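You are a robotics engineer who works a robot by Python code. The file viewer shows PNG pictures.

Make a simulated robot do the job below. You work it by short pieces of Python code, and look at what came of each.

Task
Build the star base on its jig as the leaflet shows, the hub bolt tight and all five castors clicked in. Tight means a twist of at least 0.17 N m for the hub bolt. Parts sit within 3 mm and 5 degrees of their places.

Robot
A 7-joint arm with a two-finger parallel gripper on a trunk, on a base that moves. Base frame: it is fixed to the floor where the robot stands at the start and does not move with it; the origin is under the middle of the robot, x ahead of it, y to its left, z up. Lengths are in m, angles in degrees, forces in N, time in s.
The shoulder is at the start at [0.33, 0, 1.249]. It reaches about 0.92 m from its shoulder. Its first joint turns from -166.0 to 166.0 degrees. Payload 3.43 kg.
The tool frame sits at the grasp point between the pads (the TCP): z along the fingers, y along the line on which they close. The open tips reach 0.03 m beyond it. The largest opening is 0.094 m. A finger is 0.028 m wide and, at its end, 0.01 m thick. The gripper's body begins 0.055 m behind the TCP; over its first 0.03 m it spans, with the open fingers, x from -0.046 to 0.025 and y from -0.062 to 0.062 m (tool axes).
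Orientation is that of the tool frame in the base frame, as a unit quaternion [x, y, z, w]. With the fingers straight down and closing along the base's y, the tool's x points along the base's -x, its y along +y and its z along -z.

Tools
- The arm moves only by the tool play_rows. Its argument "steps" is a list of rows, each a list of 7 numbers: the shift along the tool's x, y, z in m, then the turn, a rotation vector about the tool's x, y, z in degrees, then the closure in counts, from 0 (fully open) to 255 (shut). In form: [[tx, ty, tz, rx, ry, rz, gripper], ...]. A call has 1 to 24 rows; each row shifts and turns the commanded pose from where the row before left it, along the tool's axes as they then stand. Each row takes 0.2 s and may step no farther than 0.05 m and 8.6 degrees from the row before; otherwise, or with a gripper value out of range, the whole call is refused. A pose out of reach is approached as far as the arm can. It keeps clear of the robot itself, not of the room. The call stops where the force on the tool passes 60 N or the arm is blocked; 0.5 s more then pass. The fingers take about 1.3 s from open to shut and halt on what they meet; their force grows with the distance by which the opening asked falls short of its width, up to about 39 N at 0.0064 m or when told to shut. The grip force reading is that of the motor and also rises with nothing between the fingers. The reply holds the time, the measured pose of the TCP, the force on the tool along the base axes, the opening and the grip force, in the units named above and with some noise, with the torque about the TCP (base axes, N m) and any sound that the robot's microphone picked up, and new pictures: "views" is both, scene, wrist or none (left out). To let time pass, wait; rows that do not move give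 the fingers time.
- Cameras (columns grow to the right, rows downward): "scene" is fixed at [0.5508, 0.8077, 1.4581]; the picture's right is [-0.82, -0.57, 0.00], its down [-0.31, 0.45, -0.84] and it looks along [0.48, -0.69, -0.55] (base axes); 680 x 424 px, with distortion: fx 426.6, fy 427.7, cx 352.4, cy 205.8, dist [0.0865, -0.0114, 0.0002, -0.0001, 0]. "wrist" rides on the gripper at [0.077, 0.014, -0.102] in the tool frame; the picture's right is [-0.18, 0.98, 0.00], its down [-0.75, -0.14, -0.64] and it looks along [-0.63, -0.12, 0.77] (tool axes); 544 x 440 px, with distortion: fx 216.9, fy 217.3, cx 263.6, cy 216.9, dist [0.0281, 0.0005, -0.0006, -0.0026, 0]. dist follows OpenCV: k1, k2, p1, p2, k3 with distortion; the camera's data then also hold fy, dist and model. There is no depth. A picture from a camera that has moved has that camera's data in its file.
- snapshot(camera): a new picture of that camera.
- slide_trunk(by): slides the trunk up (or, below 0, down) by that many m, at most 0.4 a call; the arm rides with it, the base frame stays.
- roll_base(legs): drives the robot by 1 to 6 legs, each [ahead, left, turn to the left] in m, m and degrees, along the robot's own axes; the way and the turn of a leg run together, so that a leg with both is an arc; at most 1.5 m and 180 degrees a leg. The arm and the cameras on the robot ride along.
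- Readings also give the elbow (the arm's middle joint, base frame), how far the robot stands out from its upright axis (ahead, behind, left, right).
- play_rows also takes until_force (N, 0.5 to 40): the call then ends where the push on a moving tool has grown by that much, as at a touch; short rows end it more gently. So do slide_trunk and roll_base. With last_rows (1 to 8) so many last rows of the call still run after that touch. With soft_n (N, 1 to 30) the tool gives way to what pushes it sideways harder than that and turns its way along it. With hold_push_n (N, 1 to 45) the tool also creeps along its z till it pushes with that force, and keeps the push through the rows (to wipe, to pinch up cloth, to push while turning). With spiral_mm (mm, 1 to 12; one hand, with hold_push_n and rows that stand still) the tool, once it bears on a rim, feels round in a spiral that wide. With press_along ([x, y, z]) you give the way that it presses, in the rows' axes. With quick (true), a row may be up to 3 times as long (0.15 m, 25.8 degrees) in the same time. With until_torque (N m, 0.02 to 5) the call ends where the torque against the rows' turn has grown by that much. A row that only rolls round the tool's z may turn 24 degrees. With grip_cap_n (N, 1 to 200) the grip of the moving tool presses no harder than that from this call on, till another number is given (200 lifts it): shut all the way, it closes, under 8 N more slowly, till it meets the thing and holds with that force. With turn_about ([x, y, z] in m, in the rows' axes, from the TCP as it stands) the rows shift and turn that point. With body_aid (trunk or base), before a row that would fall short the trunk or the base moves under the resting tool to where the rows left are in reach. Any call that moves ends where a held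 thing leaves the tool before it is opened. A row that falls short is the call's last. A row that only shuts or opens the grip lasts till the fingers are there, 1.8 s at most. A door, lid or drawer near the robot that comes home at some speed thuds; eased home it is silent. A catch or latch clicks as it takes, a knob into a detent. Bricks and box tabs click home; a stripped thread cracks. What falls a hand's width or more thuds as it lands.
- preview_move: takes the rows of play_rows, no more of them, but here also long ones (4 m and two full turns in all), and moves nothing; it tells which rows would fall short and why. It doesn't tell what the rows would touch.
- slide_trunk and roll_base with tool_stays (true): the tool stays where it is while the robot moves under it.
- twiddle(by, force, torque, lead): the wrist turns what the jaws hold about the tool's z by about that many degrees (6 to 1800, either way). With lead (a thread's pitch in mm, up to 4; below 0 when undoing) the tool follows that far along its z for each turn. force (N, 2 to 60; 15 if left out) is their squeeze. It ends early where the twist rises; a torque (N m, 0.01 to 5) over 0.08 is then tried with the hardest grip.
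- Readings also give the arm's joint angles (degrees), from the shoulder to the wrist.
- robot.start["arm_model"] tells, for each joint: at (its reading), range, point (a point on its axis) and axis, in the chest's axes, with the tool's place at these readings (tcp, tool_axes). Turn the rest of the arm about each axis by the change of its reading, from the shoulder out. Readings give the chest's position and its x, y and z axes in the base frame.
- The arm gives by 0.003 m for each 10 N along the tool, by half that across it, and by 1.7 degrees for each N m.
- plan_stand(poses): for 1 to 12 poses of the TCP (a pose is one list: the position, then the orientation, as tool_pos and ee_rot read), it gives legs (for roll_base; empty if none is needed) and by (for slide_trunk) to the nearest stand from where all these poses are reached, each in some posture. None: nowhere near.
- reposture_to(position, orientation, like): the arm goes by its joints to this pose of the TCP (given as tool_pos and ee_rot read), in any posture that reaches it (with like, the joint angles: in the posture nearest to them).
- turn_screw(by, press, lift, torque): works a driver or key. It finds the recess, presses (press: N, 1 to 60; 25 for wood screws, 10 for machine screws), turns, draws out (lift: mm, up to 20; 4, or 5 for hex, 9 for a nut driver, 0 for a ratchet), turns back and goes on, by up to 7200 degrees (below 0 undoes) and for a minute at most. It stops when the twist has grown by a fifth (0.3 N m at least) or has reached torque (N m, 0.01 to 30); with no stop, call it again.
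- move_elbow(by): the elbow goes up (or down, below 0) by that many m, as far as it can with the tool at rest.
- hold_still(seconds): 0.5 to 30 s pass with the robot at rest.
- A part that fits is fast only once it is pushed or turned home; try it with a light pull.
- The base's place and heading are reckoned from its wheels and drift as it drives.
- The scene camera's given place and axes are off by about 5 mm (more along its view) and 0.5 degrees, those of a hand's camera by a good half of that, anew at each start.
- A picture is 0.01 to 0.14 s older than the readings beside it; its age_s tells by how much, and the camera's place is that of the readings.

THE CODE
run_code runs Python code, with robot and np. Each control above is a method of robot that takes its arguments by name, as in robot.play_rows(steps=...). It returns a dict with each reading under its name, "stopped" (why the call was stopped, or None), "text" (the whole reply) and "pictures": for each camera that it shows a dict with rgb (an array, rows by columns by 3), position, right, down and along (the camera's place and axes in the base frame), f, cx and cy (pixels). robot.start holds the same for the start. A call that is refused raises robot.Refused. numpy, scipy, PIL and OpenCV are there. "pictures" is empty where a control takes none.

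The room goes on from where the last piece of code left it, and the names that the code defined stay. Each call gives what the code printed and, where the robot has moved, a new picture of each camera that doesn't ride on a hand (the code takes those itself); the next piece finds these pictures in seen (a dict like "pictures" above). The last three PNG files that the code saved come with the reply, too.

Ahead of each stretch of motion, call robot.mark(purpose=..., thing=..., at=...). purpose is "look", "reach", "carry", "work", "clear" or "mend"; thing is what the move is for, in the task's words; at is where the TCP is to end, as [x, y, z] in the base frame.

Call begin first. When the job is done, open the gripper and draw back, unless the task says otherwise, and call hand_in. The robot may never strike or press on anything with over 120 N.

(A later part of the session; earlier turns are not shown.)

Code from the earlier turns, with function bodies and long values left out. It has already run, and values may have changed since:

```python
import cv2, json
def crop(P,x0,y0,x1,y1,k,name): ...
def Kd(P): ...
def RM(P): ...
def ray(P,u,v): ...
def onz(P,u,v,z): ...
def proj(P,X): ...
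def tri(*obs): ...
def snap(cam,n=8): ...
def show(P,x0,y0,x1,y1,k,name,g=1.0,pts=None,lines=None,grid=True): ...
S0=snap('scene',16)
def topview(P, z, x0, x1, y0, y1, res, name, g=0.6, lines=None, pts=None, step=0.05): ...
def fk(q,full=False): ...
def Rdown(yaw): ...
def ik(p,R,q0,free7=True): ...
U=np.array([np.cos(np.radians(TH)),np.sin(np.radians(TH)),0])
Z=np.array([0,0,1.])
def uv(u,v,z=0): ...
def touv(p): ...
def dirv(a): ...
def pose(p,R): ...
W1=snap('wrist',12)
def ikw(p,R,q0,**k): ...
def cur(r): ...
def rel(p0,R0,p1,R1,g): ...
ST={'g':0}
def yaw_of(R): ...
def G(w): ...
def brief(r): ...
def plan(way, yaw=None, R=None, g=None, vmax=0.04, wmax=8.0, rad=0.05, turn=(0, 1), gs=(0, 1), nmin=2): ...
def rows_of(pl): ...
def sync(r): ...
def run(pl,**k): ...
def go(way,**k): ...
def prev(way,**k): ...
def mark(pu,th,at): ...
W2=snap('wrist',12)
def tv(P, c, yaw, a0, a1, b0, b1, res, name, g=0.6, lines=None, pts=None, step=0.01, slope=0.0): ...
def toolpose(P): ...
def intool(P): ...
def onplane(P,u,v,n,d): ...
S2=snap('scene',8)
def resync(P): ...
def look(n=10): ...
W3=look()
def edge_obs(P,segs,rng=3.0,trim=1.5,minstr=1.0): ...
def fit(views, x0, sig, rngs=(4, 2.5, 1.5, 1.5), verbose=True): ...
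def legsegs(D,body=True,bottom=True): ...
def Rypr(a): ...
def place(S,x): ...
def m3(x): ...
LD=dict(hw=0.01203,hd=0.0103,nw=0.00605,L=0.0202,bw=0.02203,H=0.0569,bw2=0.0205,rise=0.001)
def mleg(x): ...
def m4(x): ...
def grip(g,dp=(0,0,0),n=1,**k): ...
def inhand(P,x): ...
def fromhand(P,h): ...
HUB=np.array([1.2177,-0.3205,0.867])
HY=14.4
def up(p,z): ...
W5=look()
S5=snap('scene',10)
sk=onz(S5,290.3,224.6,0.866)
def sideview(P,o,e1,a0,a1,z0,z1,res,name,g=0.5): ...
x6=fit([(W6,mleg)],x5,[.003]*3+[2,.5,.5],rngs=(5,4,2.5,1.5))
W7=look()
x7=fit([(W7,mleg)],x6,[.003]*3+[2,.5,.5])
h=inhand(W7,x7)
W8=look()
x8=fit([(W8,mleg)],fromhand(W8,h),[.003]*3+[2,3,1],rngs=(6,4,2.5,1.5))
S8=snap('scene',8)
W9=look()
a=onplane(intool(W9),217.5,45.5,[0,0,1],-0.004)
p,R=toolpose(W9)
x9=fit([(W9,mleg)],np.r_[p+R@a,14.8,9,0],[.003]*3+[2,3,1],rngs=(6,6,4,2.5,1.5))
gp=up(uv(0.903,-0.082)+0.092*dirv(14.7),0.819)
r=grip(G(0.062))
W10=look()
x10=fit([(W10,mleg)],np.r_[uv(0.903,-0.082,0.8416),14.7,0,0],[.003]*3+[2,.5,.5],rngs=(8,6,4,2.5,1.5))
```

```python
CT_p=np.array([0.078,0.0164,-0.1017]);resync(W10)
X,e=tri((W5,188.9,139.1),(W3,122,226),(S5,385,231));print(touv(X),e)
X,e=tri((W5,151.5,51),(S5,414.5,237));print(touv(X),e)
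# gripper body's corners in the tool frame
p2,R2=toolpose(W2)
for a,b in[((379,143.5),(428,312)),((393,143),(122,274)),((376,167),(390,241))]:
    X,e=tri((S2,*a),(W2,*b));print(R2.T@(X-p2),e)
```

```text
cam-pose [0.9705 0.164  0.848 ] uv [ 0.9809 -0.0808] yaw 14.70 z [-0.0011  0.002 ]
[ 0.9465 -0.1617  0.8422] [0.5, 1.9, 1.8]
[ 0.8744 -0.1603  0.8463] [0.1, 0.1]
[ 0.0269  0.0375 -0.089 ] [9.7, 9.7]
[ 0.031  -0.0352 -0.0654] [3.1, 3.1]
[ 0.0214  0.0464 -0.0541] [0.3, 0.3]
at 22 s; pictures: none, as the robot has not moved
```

```python
gp=x10[:3]+0.092*dirv(x10[3])-Z*0.023
r=go([gp],yaw=x10[3],vmax=0.012)
W11=look();x11=fit([(W11,mleg)],x10,[.003]*3+[2,.2,.2],rngs=(8,6,4,2.5,1.5));print(touv(x11[:3]),x11[3:],inhand(W11,x11)[0])
h=inhand(W11,x11)
if abs(h[0][1])<0.002:
    r=grip(255)
    mark('carry','first leg',up(HUB+0.118*dirv(HY),0.844))
    r=go([ST['p']+Z*0.04],vmax=0.01)
    W12=look();x12=fit([(W12,mleg)],fromhand(W12,h),[.003]*3+[2,3,1],rngs=(6,4,2.5,1.5));print(touv(x12[:3]),x12[3:],inhand(W12,x12)[0])
    show(W12,140,0,400,270,4,'a.png',0.6,lines=mleg(x12))
    S8=snap('scene',8);show(S8,275,150,435,300,7,'b.png',0.55,pts=[place(np.array([0.252,0,0.0235]),x12)])
```

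```text
t 22.9 p [0.983  0.1669 0.8189] uv [ 0.9938 -0.0811] yaw 14.70 z [-0.0028  0.0057] F [0.3, -0.1, -0.1] T [-0.03, 0.01, 0.04] gap 0.062 0.1 q [5.4, 79.8, -115.9, 97.9, -104.8, 66.1, -82.9] stop None
   >> joints allow a turn about the tool's z of: [290.0, -90.0]
   err mm [-0.9701 -0.8249  0.0438]
cam-pose [0.9844 0.1669 0.8179] uv [ 0.9951 -0.0814] yaw 14.68 z [-0.0015  0.0025]
fit n [75] med px 0.06
[ 0.9034 -0.0808  0.8416] [14.85   -0.2822 -0.3392] [ 0.0917  0.0014 -0.0237]
t 25.1 p [0.9825 0.167  0.8193] uv [ 0.9933 -0.0809] yaw 14.70 z [-0.0017 -0.0022] F [-0.1, 0.2, -2.9] T [-0.03, 0.03, 0.01] gap 0.0451 38.9 q [5.5, 79.2, -115.2, 97.9, -105.2, 67.1, -83.0] stop None
   >> mean force: [-0.06, -0.03, -0.29]
   >> joints allow a turn about the tool's z of: [290.0, -90.0]
   err mm [-1.8578  0.1367  1.4085]
t 26.9 p [0.9814 0.1681 0.8596] uv [ 0.9925 -0.0795] yaw 14.70 z [-0.002  -0.0003] F [-0.5, -0.3, -3.0] T [-0.03, 0.03, 0.0] gap 0.0451 38.7 q [6.3, 83.1, -112.5, 101.6, -101.9, 69.7, -82.0] stop None
   >> joints allow a turn about the tool's z of: [280.0, -90.0]
   err mm [-2.9578  1.2367  1.7085]
cam-pose [0.9831 0.1674 0.8605] uv [ 0.994  -0.0806] yaw 14.64 z [-0.0014 -0.0023]
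fit n [77] med px 0.06
[ 0.9024 -0.0817  0.8848] [15.0811 -0.0662 -0.62  ] [ 0.0916 -0.0006 -0.0241]
at 27 s; pictures: scene, a.png, b.png
```

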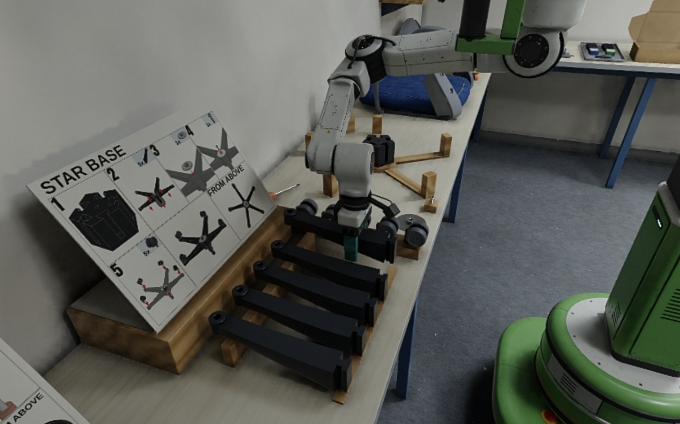

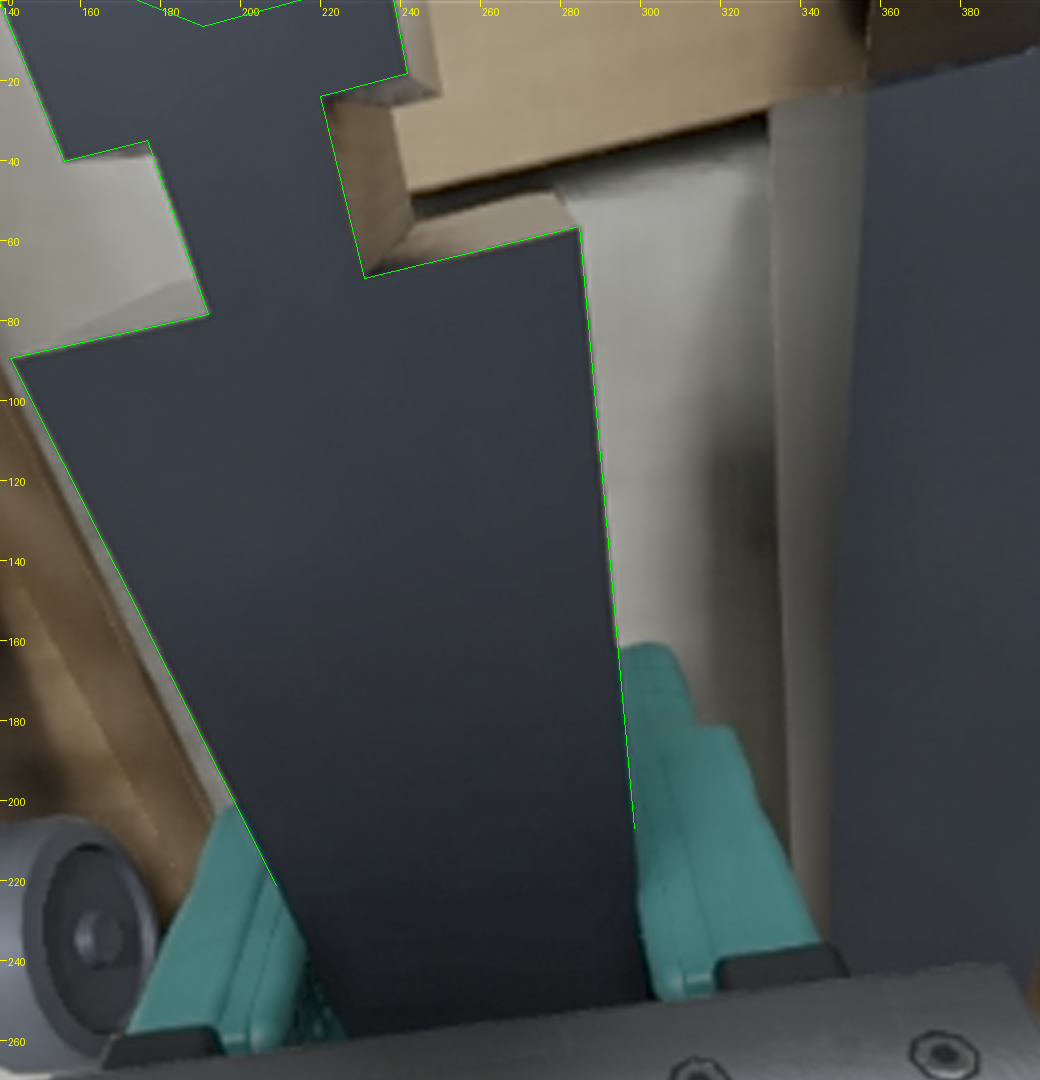

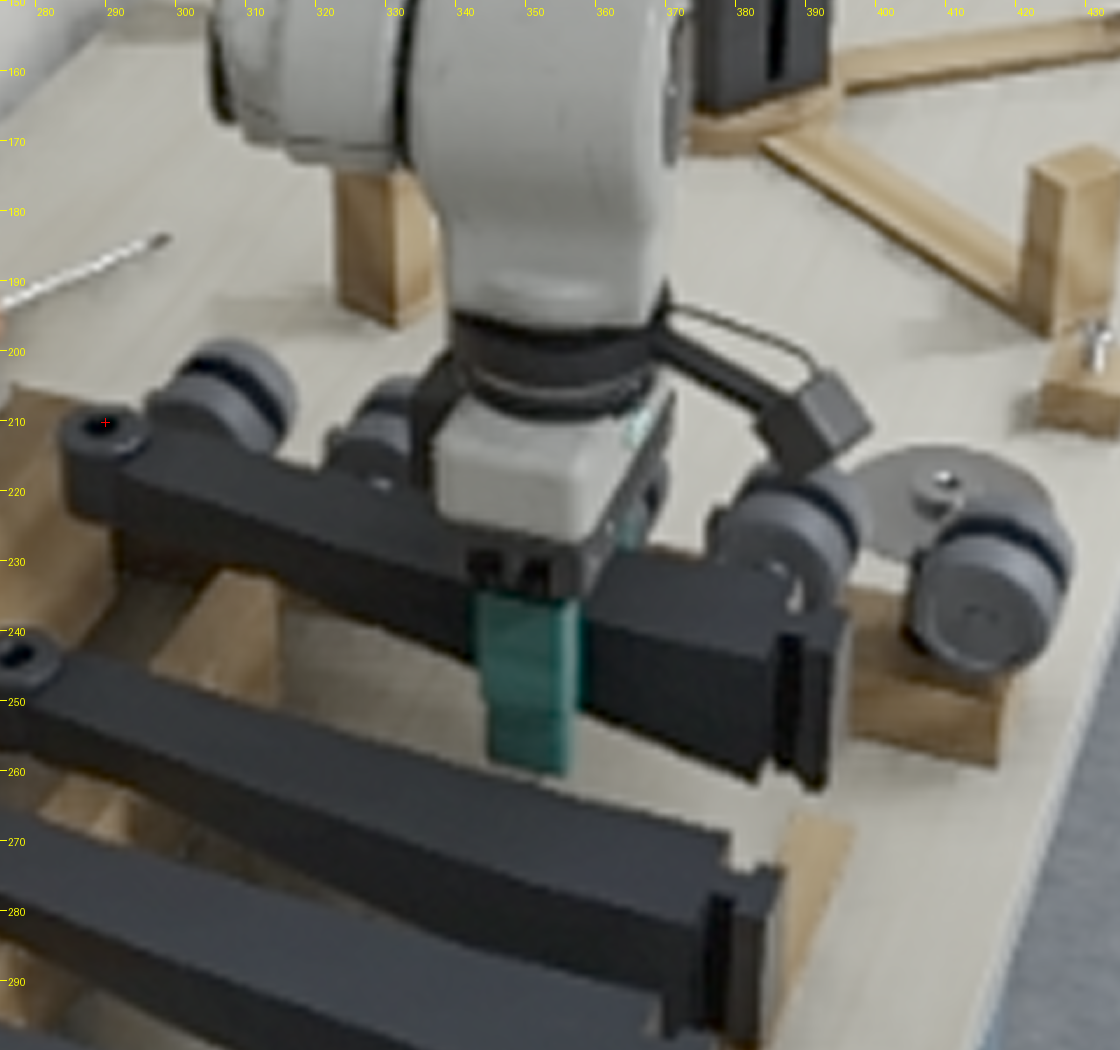

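```python
def heldsegs(D):
    hw,hd,nw,L,bw,H=[D[k] for k in('hw','hd','nw','L','bw','H')]
    S=list(legsegs(D,bottom=False))+[((0,hw,-H),(hd,hw,-H)),((hd,hw,-H),(hd,nw,-H)),((hd,nw,-H),(L-0.003,nw,-H))]
    return np.array(S,float)
def mheld(x): return place(heldsegs(LD),x)
def mtop(x): return place(legsegs(LD,bottom=False),x)
x12=fit([(W12,mheld)],x12,[.003]*3+[2,2,2],rngs=(3,2.5,1.5));print(x12);h=inhand(W12,x12)
x11b=fit([(W11,mheld)],x11,[.003]*3+[2,2,2],rngs=(3,2.5,1.5));print('in rack',x11b)
tgt=up(HUB+0.103*dirv(HY),0.975)
way=[up(ST['p'],0.985),tgt]
if prev(way+[up(HUB+0.118*dirv(HY),0.92),up(HUB+0.118*dirv(HY),0.84)],yaw=HY-0.4):
    r=go(way,yaw=HY-0.4,vmax=0.033,rad=0.06)
    W13=look();x13=fit([(W13,mtop)],fromhand(W13,h),[.003]*3+[2]*3);print(x13,inhand(W13,x13)[0])
    show(W13,130,0,370,160,4.6,'a.png',0.5,lines=mheld(x13))
```

```text
fit n [82] med px 0.05
[ 0.8946  0.1438  0.885  15.0283  0.0879 -0.3215]
fit n [80] med px 0.07
in rack [ 0.8954  0.1449  0.8417 14.8206 -0.1698 -0.2103]
22 would fall short: row 20, 21 (row 20: joint 7 at its end (1 is at the shoulder); short by 0.035 m and 0.0 degrees; another posture of the arm reaches the last pose; with body_aid the robot looks for a place from which the rows are in reach)
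at 27 s; pictures: scene
```

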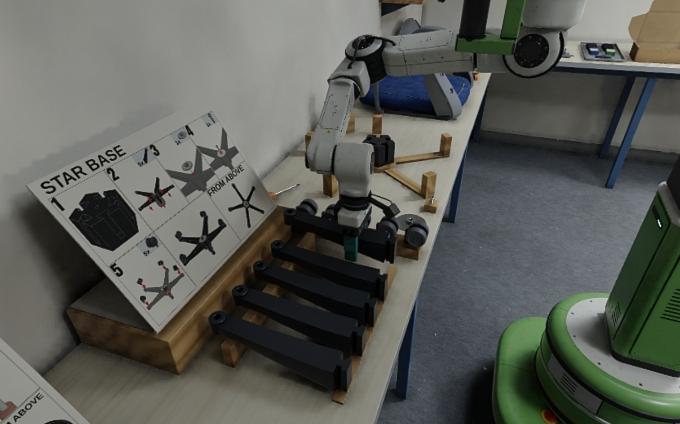

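```python
ya=HY-72
tgt=up(HUB+0.103*dirv(ya),0.975)
way=[up(ST['p'],0.985),tgt]
if prev(way+[up(HUB+0.118*dirv(ya),0.92),up(HUB+0.118*dirv(ya),0.84)],yaw=ya-0.4,turn=(0.15,0.8)):
    mark('carry','first leg',up(HUB+0.118*dirv(ya),0.844))
    r=go(way,yaw=ya-0.4,vmax=0.036,rad=0.06,turn=(0.17,0.9))
    W13=look();x13=fit([(W13,mtop)],fromhand(W13,h),[.003]*3+[2]*3);print(x13,inhand(W13,x13)[0])
    show(W13,130,0,370,160,4.6,'a.png',0.5,lines=mheld(x13))
```

```text
24 every row is in reach
t 31.8 p [ 1.2716 -0.4068  0.974 ] uv [ 1.1317 -0.7083] yaw -58.25 z [ 0.0017 -0.001 ] F [0.5, -0.3, -3.3] T [0.05, 0.05, -0.04] gap 0.0451 38.5 q [77.1, 95.1, -107.9, 77.6, -81.0, 73.5, -109.6] stop None
   >> joints allow a turn about the tool's z of: [290.0, -60.0]
   err mm [-1.2902  0.6658 -1.    ]
cam-pose [ 1.2712 -0.4081  0.9743] uv [ 1.131  -0.7095] yaw -58.18 z [ 0.0036 -0.0061]
fit n [76] med px 0.06
[  1.2223  -0.3304   0.9977 -57.7574  -0.4387  -0.5196] [ 0.0916 -0.0006 -0.0241]
at 32 s; pictures: scene, a.png
```

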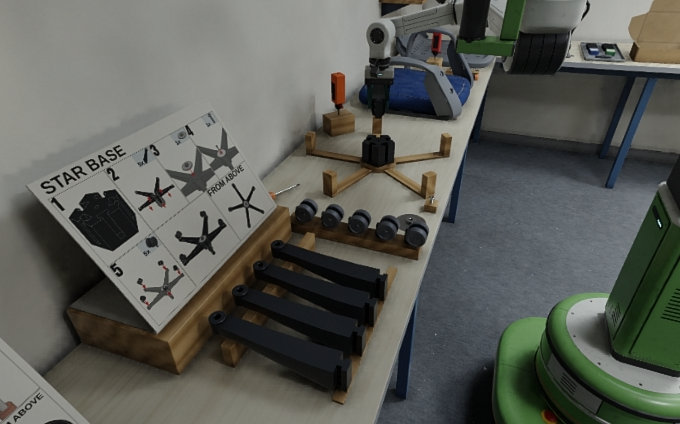

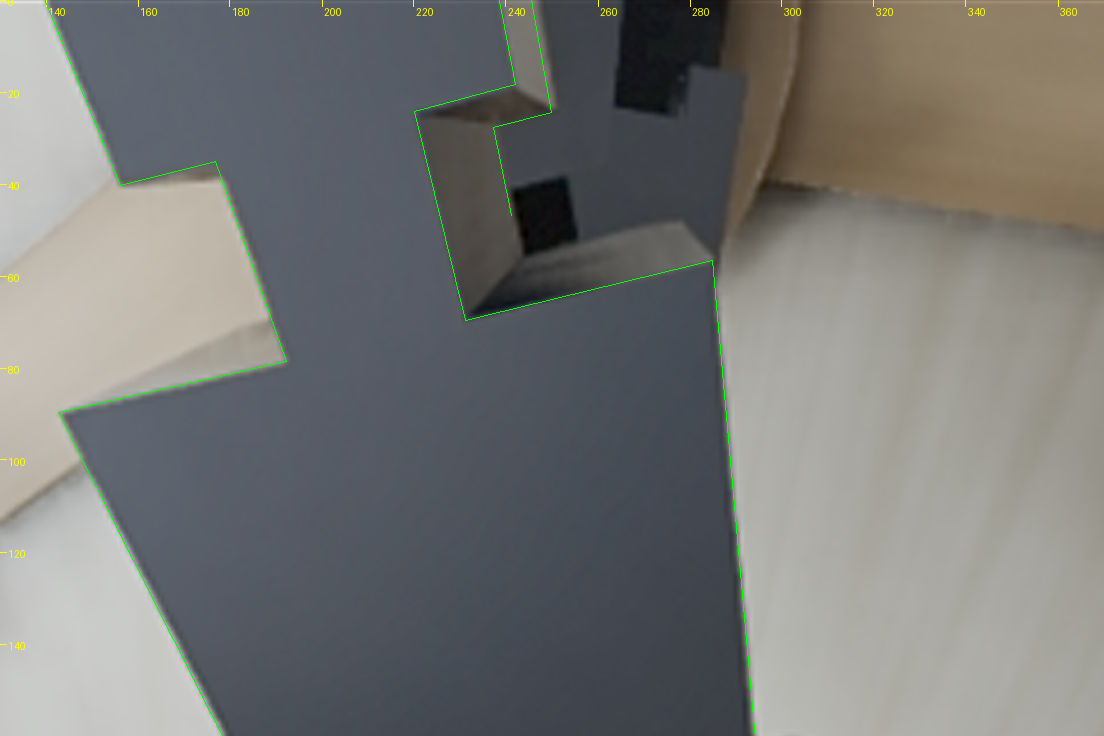

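```python
_eo=edge_obs
def edge_obs(P,segs,rng=3.0,trim=1.5,minstr=1.0):
    ob=_eo(P,segs,rng,trim,minstr)
    if P.get('mask') is None: return ob
    out=[]
    for o in ob:
        A,B=segs[o[0]];q=proj(P,A+o[1]*(B-A))[0];d=np.array([o[3][1],-o[3][0]])
        pts=[q,q+3*d,q-3*d,o[2]]
        if not any(P['mask'][int(np.clip(round(t[1]),0,P['mask'].shape[0]-1)),int(np.clip(round(t[0]),0,P['mask'].shape[1]-1))] for t in pts): out.append(o)
    return out
def legmask(P,xs,dil=2):
    m=np.zeros(P['rgb'].shape[:2],np.uint8);D=LD
    for x in xs:
        for (a0,a1,w,H) in[(0,D['hd'],D['hw'],D['H']),(D['hd'],D['L'],D['nw'],D['H']),(D['L'],0.1,D['bw'],D['H'])]:
            c=np.array([(a,s*w,z) for a in(a0,a1) for s in(1,-1) for z in(0,-H)])
            cv2.fillConvexPoly(m,cv2.convexHull(np.round(proj(P,place(c,x))).astype(np.int32)),1)
    Q=dict(P);Q['mask']=cv2.dilate(m,np.ones((2*dil+1,2*dil+1),np.uint8))>0;return Q
HD=dict(ri=0.026,rh=0.0365,ap=0.045,sw=0.0125,sn=0.0068)
def hubsegs(D,ks=range(5)):
    ri,rh,ap,sw,sn=[D[k] for k in('ri','rh','ap','sw','sn')];S=[((ri,-sw,0),(ri,0,0)),((ri,0,0),(ri,sw,0))]
    for s in(1,-1): S+=[((ri,s*sw,0),(rh,s*sw,0)),((rh,s*sw,0),(rh,s*sn,0)),((rh,s*sn,0),(ap,s*sn,0)),((ap,s*sn,0),(ap,s*ap*np.tan(np.pi/5),0))]
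    S=np.array(S,float);return np.concatenate([S@Rypr([72*k,0,0]).T for k in ks])
hk=list(HD)
def mh1(x): return place(hubsegs(dict(zip(hk,x[4:]))),np.r_[x[:4],0,0])
xh=fit([(W1,mh1)],np.r_[HUB,HY,[HD[k] for k in hk]],[.003,.003,.00001,1]+[.001]*5,rngs=(2,1.5,1.5));print(xh)
show(W1,220,85,305,180,11,'a.png',0.5,lines=mh1(xh))
HD=dict(zip(hk,xh[4:]))
def mhub(x): return place(hubsegs(HD),np.r_[x[:4],0,0])
Q=legmask(W13,[x13])
xh13=fit([(Q,mhub)],xh[:4],[.003,.003,.002,0.5]);print(xh13)
show(W13,200,0,320,90,9,'b.png',0.5,lines=mhub(xh13))
```

```text
fit n [42] med px 0.07
[ 1.2172 -0.3206  0.867  14.1145  0.0261  0.0365  0.0459  0.0123  0.0064]
fit n [8] med px 0.63
[ 1.2203 -0.3207  0.8669 13.3233]
at 32 s; pictures: a.png, b.png
```

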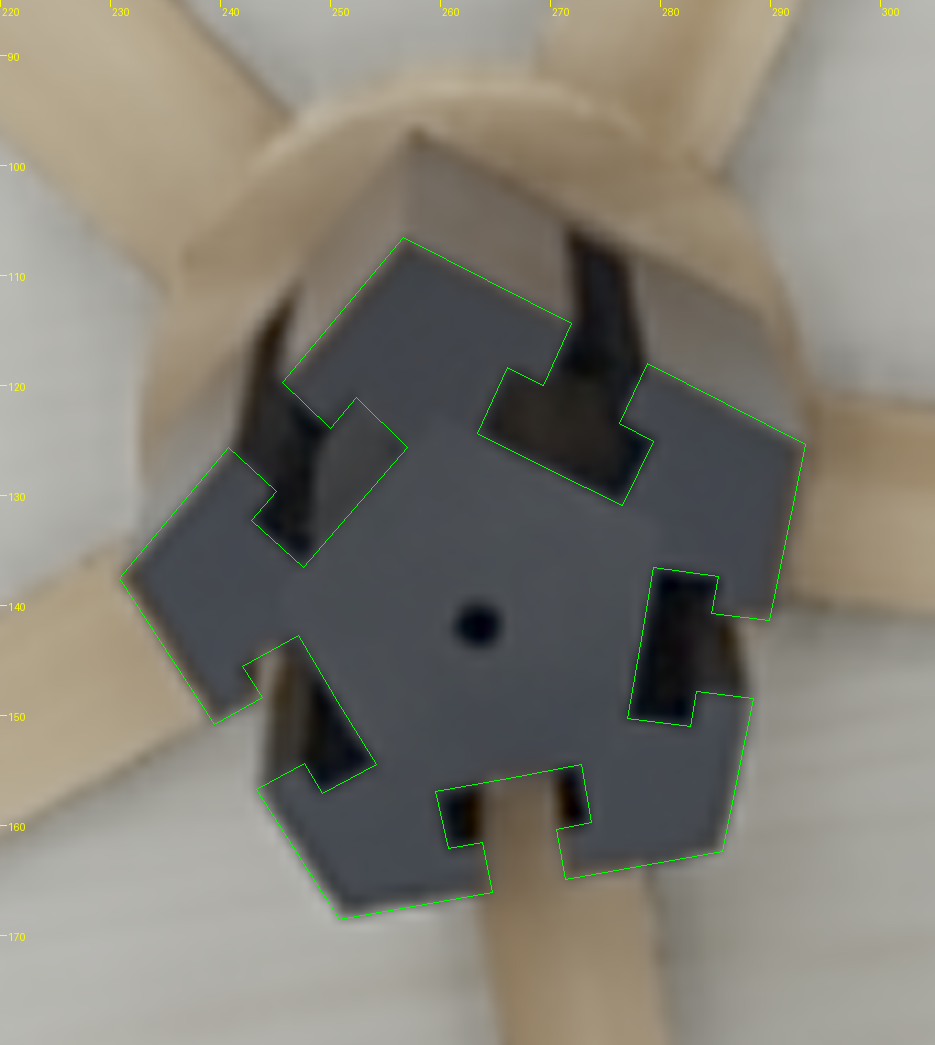

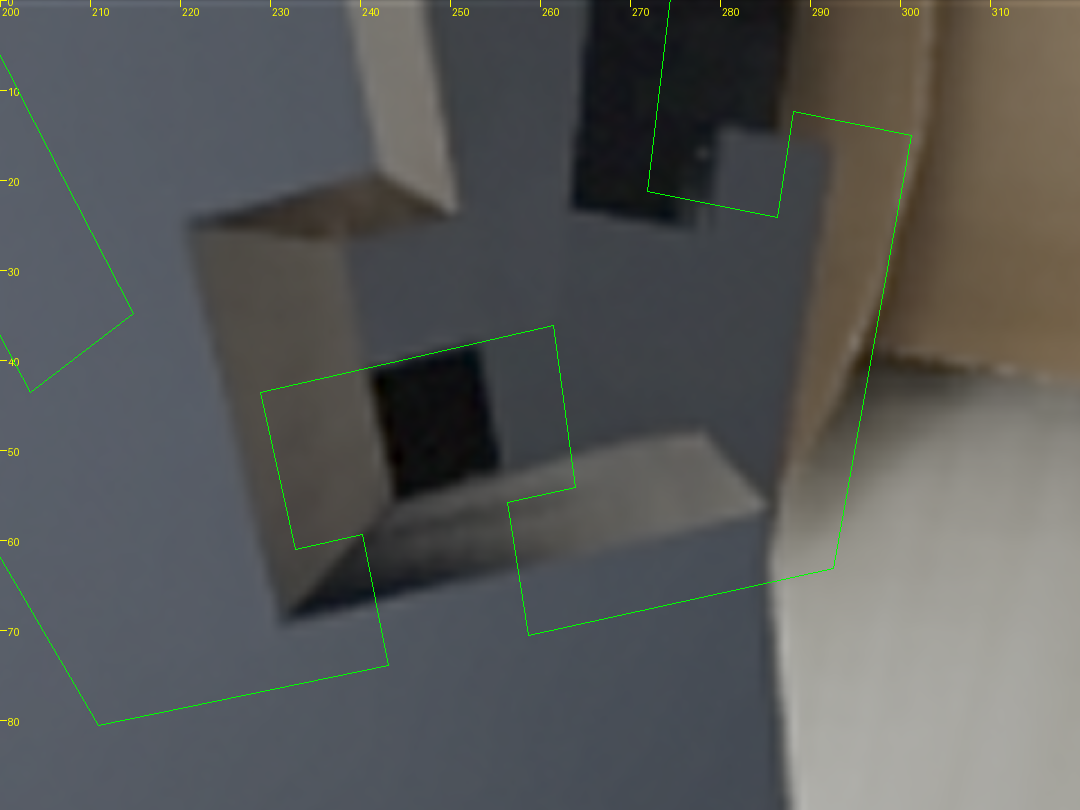

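```python
def coarse(P,f,x,rad=0.008,st=0.0005,cap=6):
    img=cv2.GaussianBlur(np.asarray(P['rgb'],np.float32),(0,0),0.8)
    gx=cv2.Sobel(img,cv2.CV_32F,1,0)/8;gy=cv2.Sobel(img,cv2.CV_32F,0,1)/8
    if P.get('mask') is not None: gx[P['mask']]=0;gy[P['mask']]=0
    S=f(x);pts=[];nn=[]
    for A,B in S:
        n=max(1,int(np.linalg.norm(B-A)/0.001));a,b=proj(P,[A,B]);d=(b-a)/(np.linalg.norm(b-a)+1e-9)
        for t in (np.arange(n)+.5)/n: pts.append(A+t*(B-A));nn.append([-d[1],d[0]])
    pts=np.array(pts);nn=np.array(nn);best=(-1,)
    for dx in np.arange(-rad,rad+1e-9,st):
        for dy in np.arange(-rad,rad+1e-9,st):
            q=np.round(proj(P,pts+[dx,dy,0])).astype(int);ok=(q[:,0]>=0)&(q[:,1]>=0)&(q[:,0]<img.shape[1])&(q[:,1]<img.shape[0]);q=q[ok];n=nn[ok]
            s=np.minimum(np.linalg.norm(gx[q[:,1],q[:,0]]*n[:,:1]+gy[q[:,1],q[:,0]]*n[:,1:],axis=1),cap).sum()
            if s>best[0]:best=(s,dx,dy)
    y=np.array(x,float);y[0]+=best[1];y[1]+=best[2];return y
c=coarse(Q,mhub,xh[:4]);print(c)
xh13=fit([(Q,mhub)],c,[.003,.003,.01,0.5],rngs=(2.5,2,1.5));print(xh13)
show(W13,200,0,320,90,9,'b.png',0.5,lines=mhub(xh13))
q1=proj(W1,xh[:3])[0];q2=proj(W13,xh13[:3])[0]
print(tri((W1,*q1),(W13,*q2)),tri((S0,378.1,139.9),(W13,*q2)))
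for nm,P_,box in(('a.png',S0,(345,120,415,185,14)),('c.png',W2,(0,195,90,290,10))):
    show(P_,*box,nm,0.5,lines=mhub(xh13))
```

```text
[ 1.2152 -0.3241  0.867  14.1145]
fit n [10] med px 0.07
[ 1.2149 -0.3242  0.8689 14.0602]
(array([ 1.2153, -0.3225,  0.8717]), [1.8, 1.8]) (array([ 1.2186, -0.3217,  0.8675]), [4.6, 4.6])
at 32 s; pictures: b.png, a.png, c.png
```

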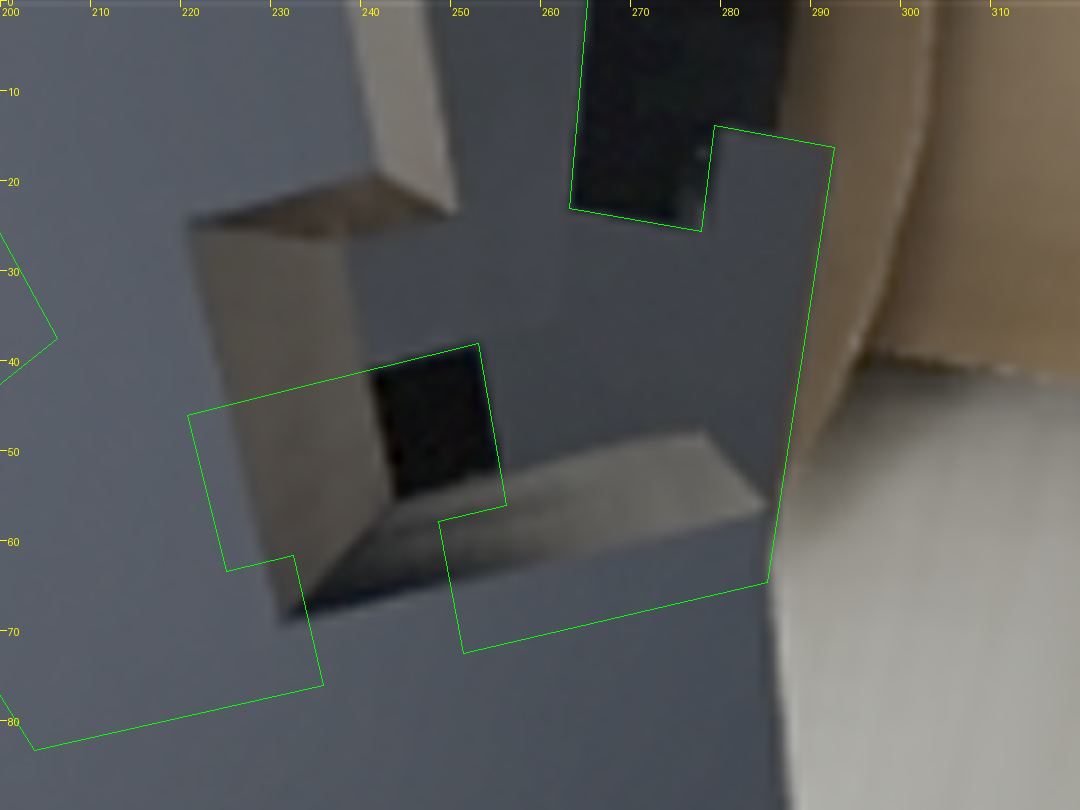

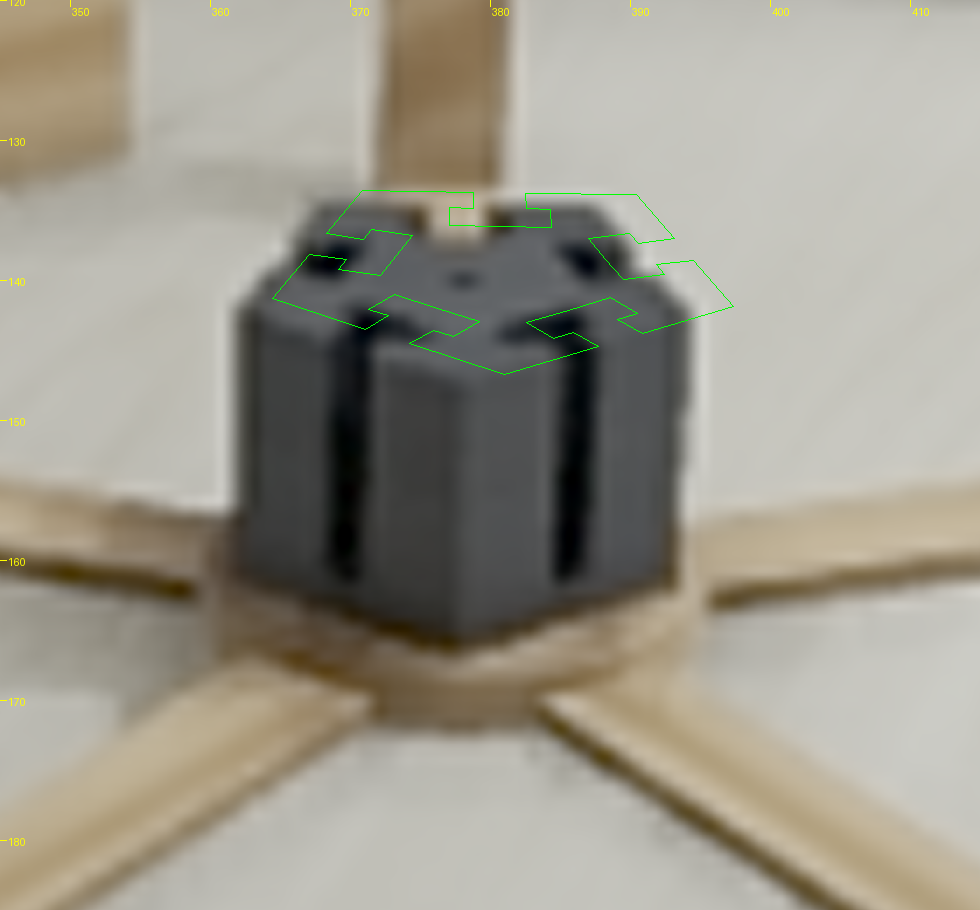

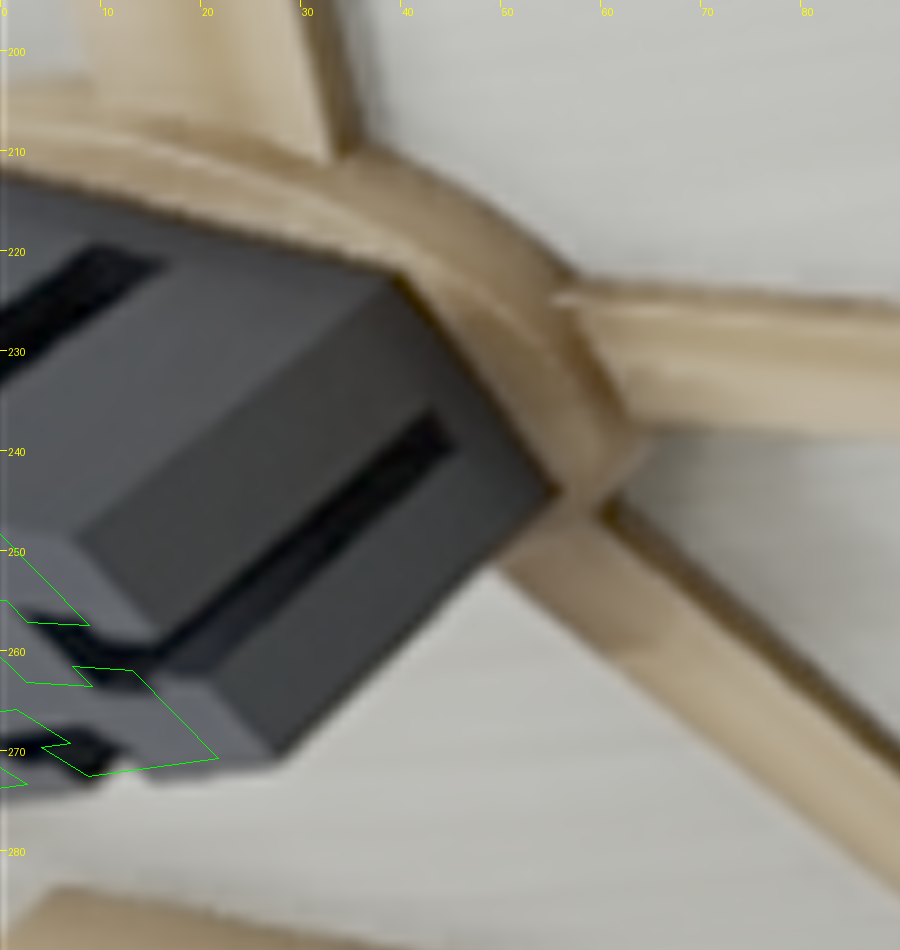

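```python
def tool_for(h,x):
    R=Rypr(x[3:6])@h[1].T;return x[:3]-R@h[0],R
def slotpose(xh,k,dz):
    a=xh[3]+72*k;r0=(HD['ri']+HD['rh'])/2-LD['hd']/2
    return np.r_[xh[:3]+r0*dirv(a)+Z*dz,a,-0.1,-0.1]
def unwrap(R,ref=None):
    y=yaw_of(R);ref=ST['yaw'] if ref is None else ref;return y+360*round((ref-y)/360)
def measure(P,h,xh0,k,zs=0.004,name='a.png',placed=()):
    xl=fit([(P,mheld)],fromhand(P,h),[.002]*3+[1,.5,.5],rngs=(3,2,1.5),verbose=False)
    Q=legmask(P,[xl]);c=coarse(Q,mhub,xh0,rad=0.006)
    xq=fit([(Q,mhub)],c,[.003,.003,zs,0.4],rngs=(2.5,2,1.5))
    bot=place(np.array([0,0,-LD['H']]),xl);s=slotpose(xq,k,0);e=Rypr([s[3],0,0]).T@(bot-s[:3])
    print('leg',xl,'hub',xq,'tenon foot off (radial,lateral,up) mm',e*1000,'yaw off %.2f'%((xl[3]-s[3]+180)%360-180))
    show(P,130,0,340,110,5.3,name,0.5,lines=np.r_[mhub(xq),mheld(xl)[-3:]])
    return xl,xq,bot-s[:3]
xh13[2]=0.866
p,R=tool_for(h,slotpose(xh13,-1,LD['H']+0.012))
r=go([p],yaw=unwrap(R),R=R,vmax=0.016)
W14=look();xl,xq,e=measure(W14,h,xh13,-1)
```

```text
t 33.7 p [ 1.279  -0.4228  0.9084] uv [ 1.1349 -0.7256] yaw -58.05 z [0.0029 0.0052] F [0.4, -0.7, -3.4] T [0.01, 0.01, -0.03] gap 0.0451 38.7 q [75.4, 88.9, -110.9, 70.7, -83.5, 69.7, -113.8] stop None
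   >> joints allow a turn about the tool's z of: [290.0, -50.0]
   err mm [ 1.5878  1.2705 -2.3269]
cam-pose [ 1.2768 -0.4229  0.9086] uv [ 1.1328 -0.7251] yaw -58.08 z [0.0006 0.0051]
fit n [16] med px 0.02
leg [  1.2278  -0.3455   0.9333 -57.6448   0.226    0.0472] hub [ 1.2134 -0.3233  0.8666 14.0361] tenon foot off (radial,lateral,up) mm [0.0944 0.5255 9.8251] yaw off 0.32
at 34 s; pictures: scene, a.png
```

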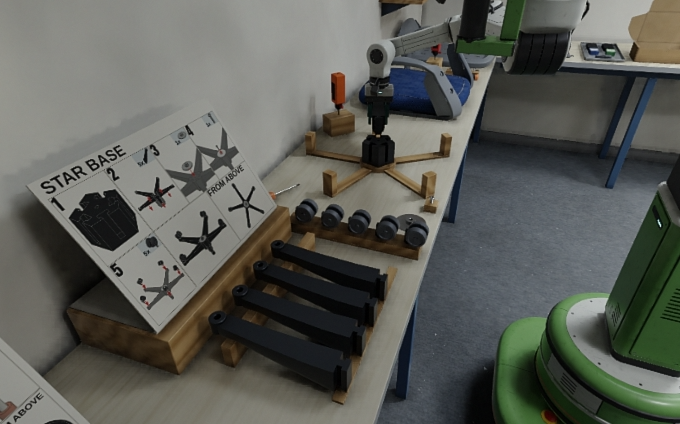

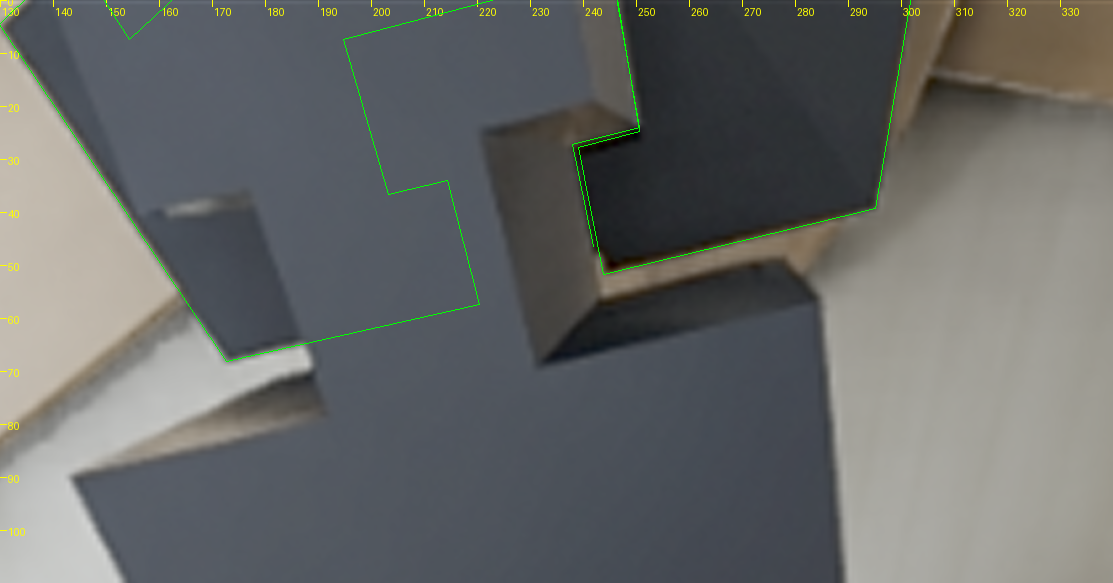

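```python
p=ST['p']-np.r_[e[:2],0]
R=Rypr([-0.3,0,0])@ST['R']
p=p+(ST['R']-R)@h[0]
r=go([p-Z*0.003,p-Z*(e[2]+0.02)],yaw=unwrap(R),R=R,vmax=0.003,turn=(0,0.12),rad=0.001,until_force=5)
W15=look();xl,xq,e=measure(W15,h,xq,-1)
```

```text
t 36.5 p [ 1.2781 -0.422   0.8802] uv [ 1.1343 -0.7246] yaw -58.31 z [0.0014 0.0107] F [-0.9, 0.2, -3.1] T [0.05, 0.01, 0.05] gap 0.0451 38.1 q [74.7, 86.2, -112.2, 68.5, -84.7, 67.9, -114.3] stop None
   >> joints allow a turn about the tool's z of: [290.0, -50.0]
   err mm [2.2191 1.3142 1.387 ]
cam-pose [ 1.2757 -0.4237  0.8789] uv [ 1.1315 -0.7257] yaw -58.43 z [-0.0029  0.0062]
fit n [23] med px 0.03
leg [  1.2273  -0.3461   0.9036 -57.9654   0.3939  -0.5992] hub [ 1.2128 -0.3233  0.8663 14.0401] tenon foot off (radial,lateral,up) mm [  0.425   -0.4635 -19.5265] yaw off -0.01
at 37 s; pictures: scene, a.png
```

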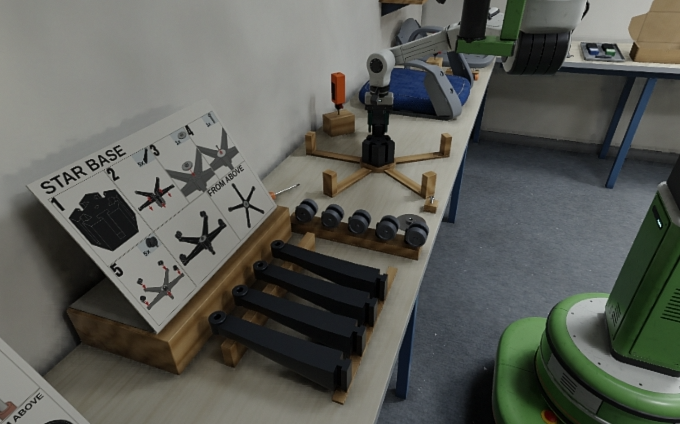

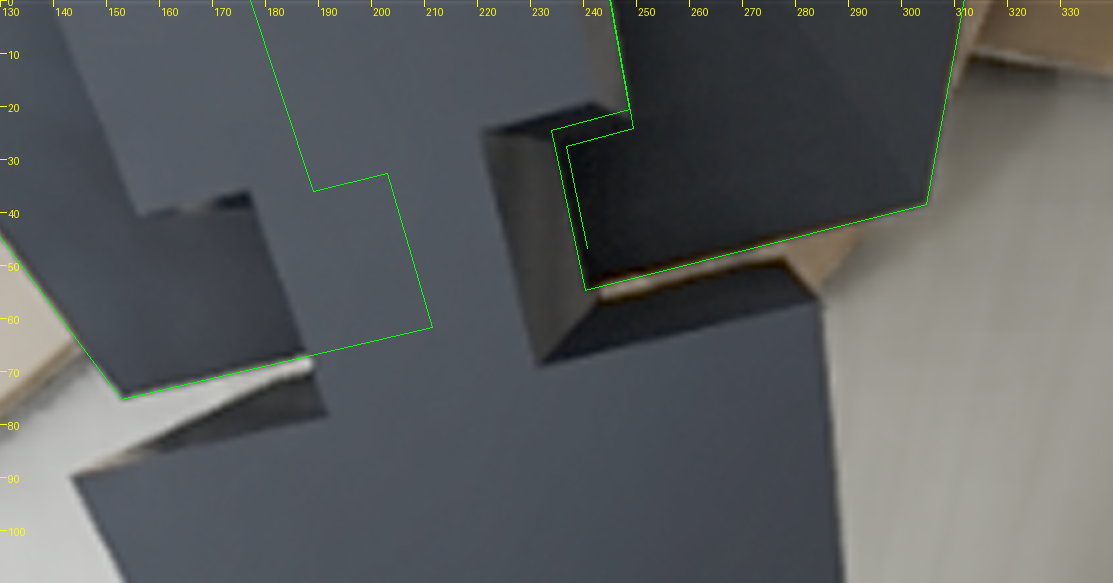

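```python
r=go([ST['p']-Z*0.042],vmax=0.004,until_force=7)
W16=look();xl,xq,e=measure(W16,h,xq,-1)
show(W16,0,0,544,280,2,'b.png',0.6)
```

```text
t 39.7 p [ 1.2781 -0.4229  0.841 ] uv [ 1.134  -0.7255] yaw -58.31 z [0.001  0.0017] F [-1.6, 0.7, -1.7] T [-0.13, 0.0, 0.12] gap 0.0451 38.7 q [73.5, 82.8, -113.9, 65.3, -86.5, 65.2, -115.2] stop stopped in row 13: the force on the tool changed by as much as was asked; the commanded pose now lies on the row's line, as far along as the tool got
   >> joints allow a turn about the tool's z of: [290.0, -50.0]
   >> stopped in row 13: the force on the tool changed by as much as was asked; the commanded pose now lies on the row's line, as far along as the tool got
   err mm [2.4341 0.808  4.1426]
cam-pose [ 1.2773 -0.4224  0.8431] uv [ 1.1334 -0.7248] yaw -58.39 z [0.0012 0.0021]
code27:13: RuntimeWarning: invalid value encountered in cast
  q=np.round(proj(P,pts+[dx,dy,0])).astype(int);ok=(q[:,0]>=0)&(q[:,1]>=0)&(q[:,0]<img.shape[1])&(q[:,1]<img.shape[0]);q=q[ok];n=nn[ok]
Traceback (most recent call last):
  File "code13", line 25, in fit
    O=[edge_obs(P,f(x0+z*sig),rg) for P,f in views]
       ~~~~~~~~^^^^^^^^^^^^^^^^^^
  File "code26", line 4, in edge_obs
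    ob=_eo(P,segs,rng,trim,minstr)
  File "code13", line 10, in edge_obs
    ts=np.linspace(e[j],e[j+1],7);q=proj(P,A+np.outer(ts,B-A));d=q[-1]-q[0];d/=np.linalg.norm(d);nn=np.array([-d[1],d[0]])
                                    ~~~~^^^^^^^^^^^^^^^^^^^^^^
  File "code2", line 16, in proj
    return cv2.projectPoints(c,np.zeros(3),np.zeros(3),K,d)[0][:,0]
           ~~~~~~~~~~~~~~~~~^^^^^^^^^^^^^^^^^^^^^^^^^^^^^^^
<run_path>.BrokenOff: this piece has run for an hour
at 40 s; pictures: scene
```

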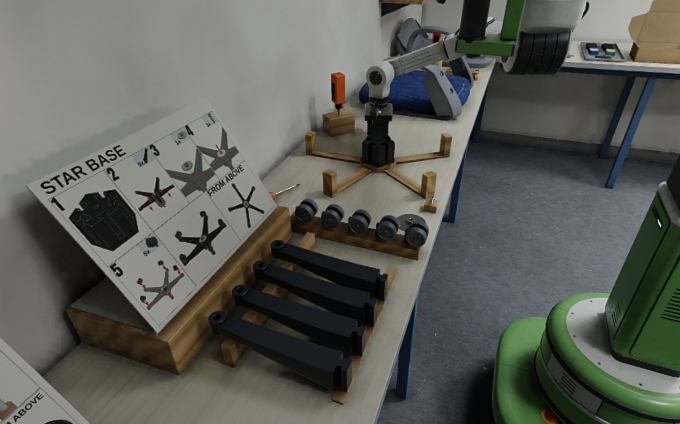

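```python
import time
def proj(P,X):
    X=np.atleast_2d(np.array(X,float)); K,d=Kd(P)
    c=(X-P['position'])@RM(P);zz=np.maximum(c[:,2],0.4*np.hypot(c[:,0],c[:,1])+1e-9)
    x=c[:,0]/zz;y=c[:,1]/zz;r2=x*x+y*y;f=1+d[0]*r2+d[1]*r2**2
    return np.stack([K[0,0]*(x*f+2*d[2]*x*y+d[3]*(r2+2*x*x))+K[0,2],K[1,1]*(y*f+d[2]*(r2+2*y*y)+2*d[3]*x*y)+K[1,2]],1)
t=time.time();xl,xq,e=measure(W16,h,xq,-1);print(time.time()-t)
show(W16,0,0,544,280,2,'b.png',0.6)
S=snap('scene',4);show(S,340,90,420,180,10,'c.png',0.5)
```

```text
fit n [27] med px 0.04
leg [  1.2287  -0.3447   0.8675 -57.9168  -0.1437   0.6235] hub [ 1.2135 -0.3229  0.8662 13.9955] tenon foot off (radial,lateral,up) mm [  0.4828   2.0029 -55.5962] yaw off 0.09
0.46322059631347656
at 40 s; pictures: a.png, b.png, c.png
```

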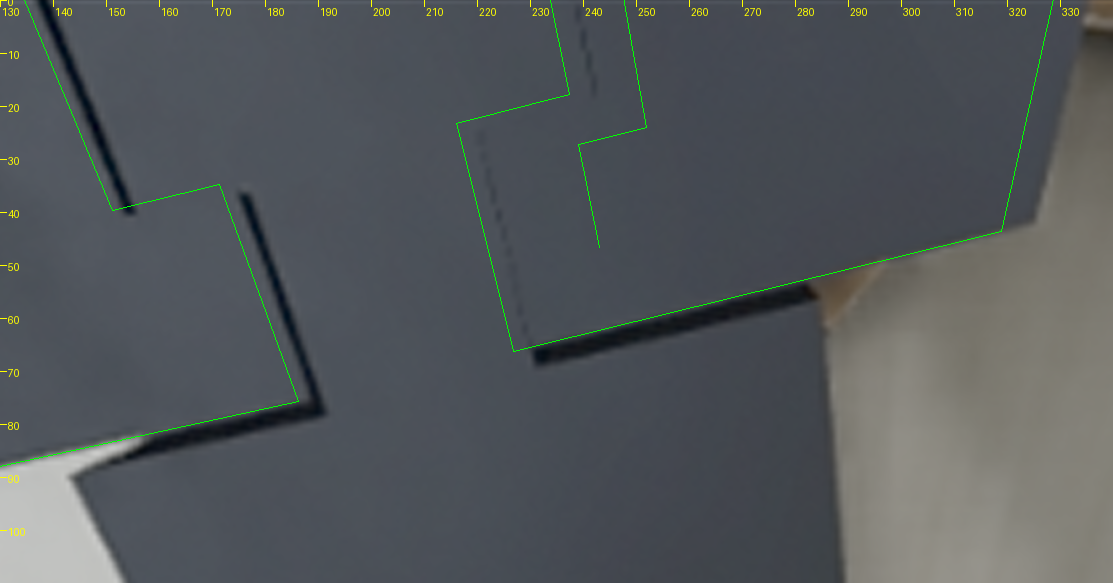

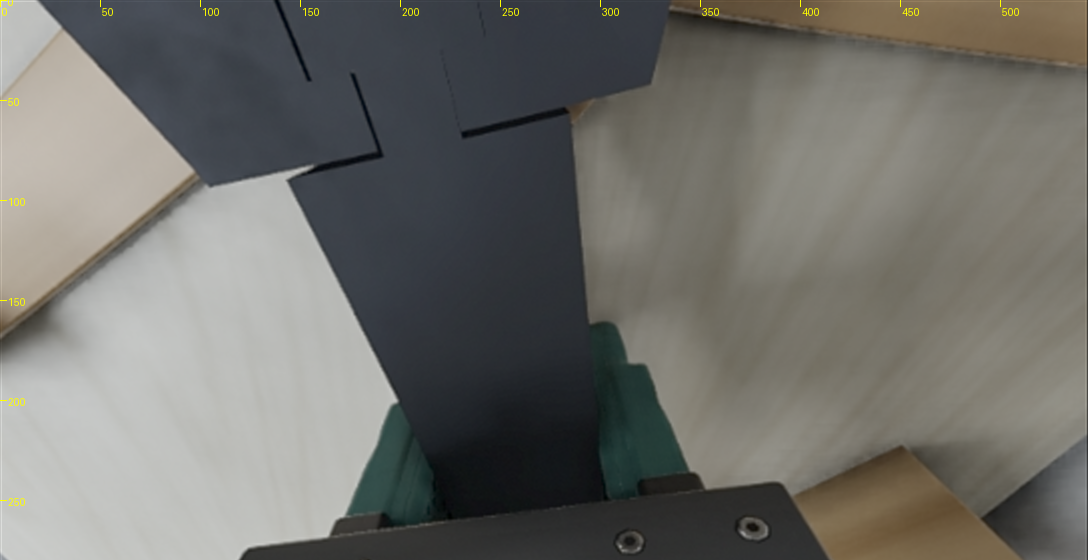

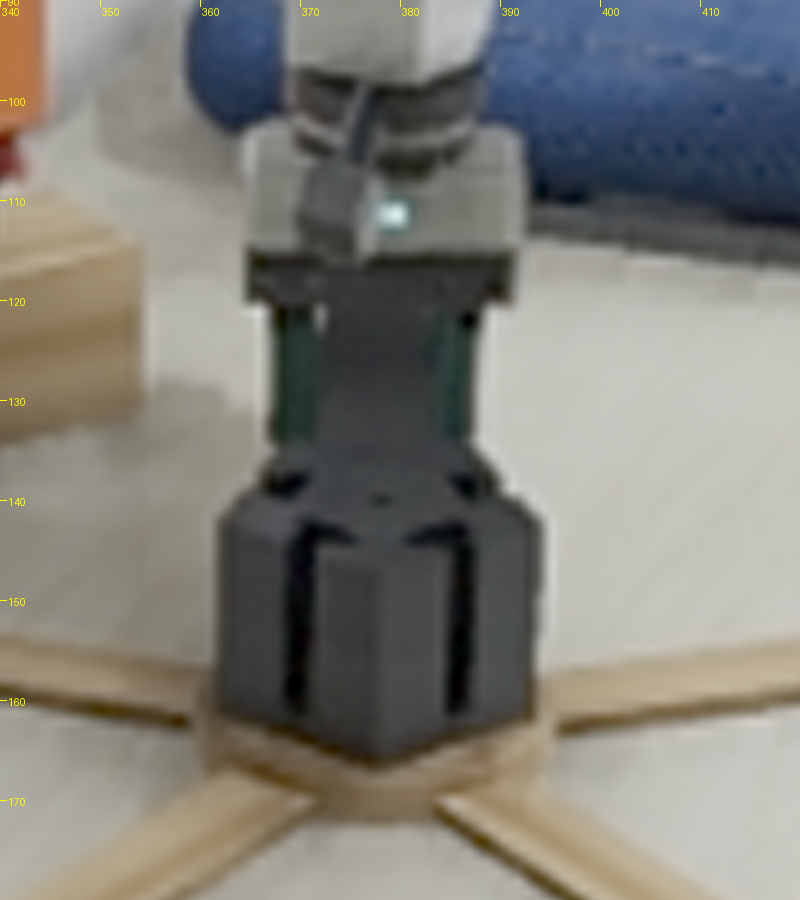

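```python
T16=intool(W16);a=onplane(T16,104.5,93,[0,0,1],-0.0241);b=onplane(T16,325.3,42,[0,0,1],-0.0241);print(a,b,np.linalg.norm(a-b)/2/np.tan(np.pi/5))
XH=np.array([1.2135,-0.3230,0.8662,14.05])
def let_go_and_reach(name,prevname,v):
    mark('clear',prevname,up(ST['p'],0.98))
    grip(G(0.062))
    x0=np.r_[uv(0.8997,v,0.842),14.15,0,0];gp=x0[:3]+0.092*dirv(x0[3])-Z*0.023
    way=[up(ST['p'],0.985),up(gp,0.985),gp+Z*0.03]
    kw=dict(yaw=x0[3],turn=(0.12,0.88),rad=0.06,vmax=0.045,wmax=8.4)
    if not prev(way+[gp],**kw): return None
    mark('reach',name,gp);go(way,**kw)
    P=look();c=coarse(P,mtop,x0);x=fit([(P,mtop)],c,[.003]*3+[2,.3,.3],rngs=(4,2.5,1.5));print(touv(x[:3]),x[3:],inhand(P,x)[0])
    show(P,100,0,450,270,3,'a.png',0.6,lines=mtop(x));return x
x=let_go_and_reach('second leg','first leg',-0.0046)
S=snap('scene',4);show(S,295,60,465,220,6,'c.png',0.6)
```

```text
[ 0.0723 -0.0345 -0.0241] [ 0.0727  0.0329 -0.0241] 0.04643697030375392
t 40.5 p [ 1.2789 -0.4216  0.8426] uv [ 1.1351 -0.7244] yaw -58.25 z [-0.0023  0.0082] F [-0.3, 0.5, 0.1] T [-0.01, 0.0, 0.0] gap 0.0622 0.1 q [73.3, 82.6, -113.7, 64.8, -86.1, 65.5, -115.7] stop None
   >> mean force: [-1.69, 0.36, -0.17]
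   >> joints allow a turn about the tool's z of: [290.0, -50.0]
   err mm [ 1.5598  0.8049 -0.4722]
24 every row is in reach
t 45.7 p [0.9624 0.2393 0.8505] uv [ 0.9917 -0.0058] yaw 14.14 z [-0.0027  0.0057] F [0.3, -0.1, 0.2] T [0.01, 0.04, 0.01] gap 0.0622 0.0 q [-5.1, 82.5, -111.6, 90.1, -98.1, 68.2, -82.1] stop None
   >> joints allow a turn about the tool's z of: [280.0, -90.0]
   err mm [ 0.2317 -0.958   1.5   ]
cam-pose [0.9648 0.2389 0.8509] uv [ 0.994  -0.0068] yaw 14.06 z [-0.002   0.0044]
fit n [56] med px 0.06
[ 0.9016 -0.0046  0.8417] [14.0569 -0.0973 -0.184 ] [0.0924 0.0018 0.0092]
at 46 s; pictures: scene, a.png, c.png
```

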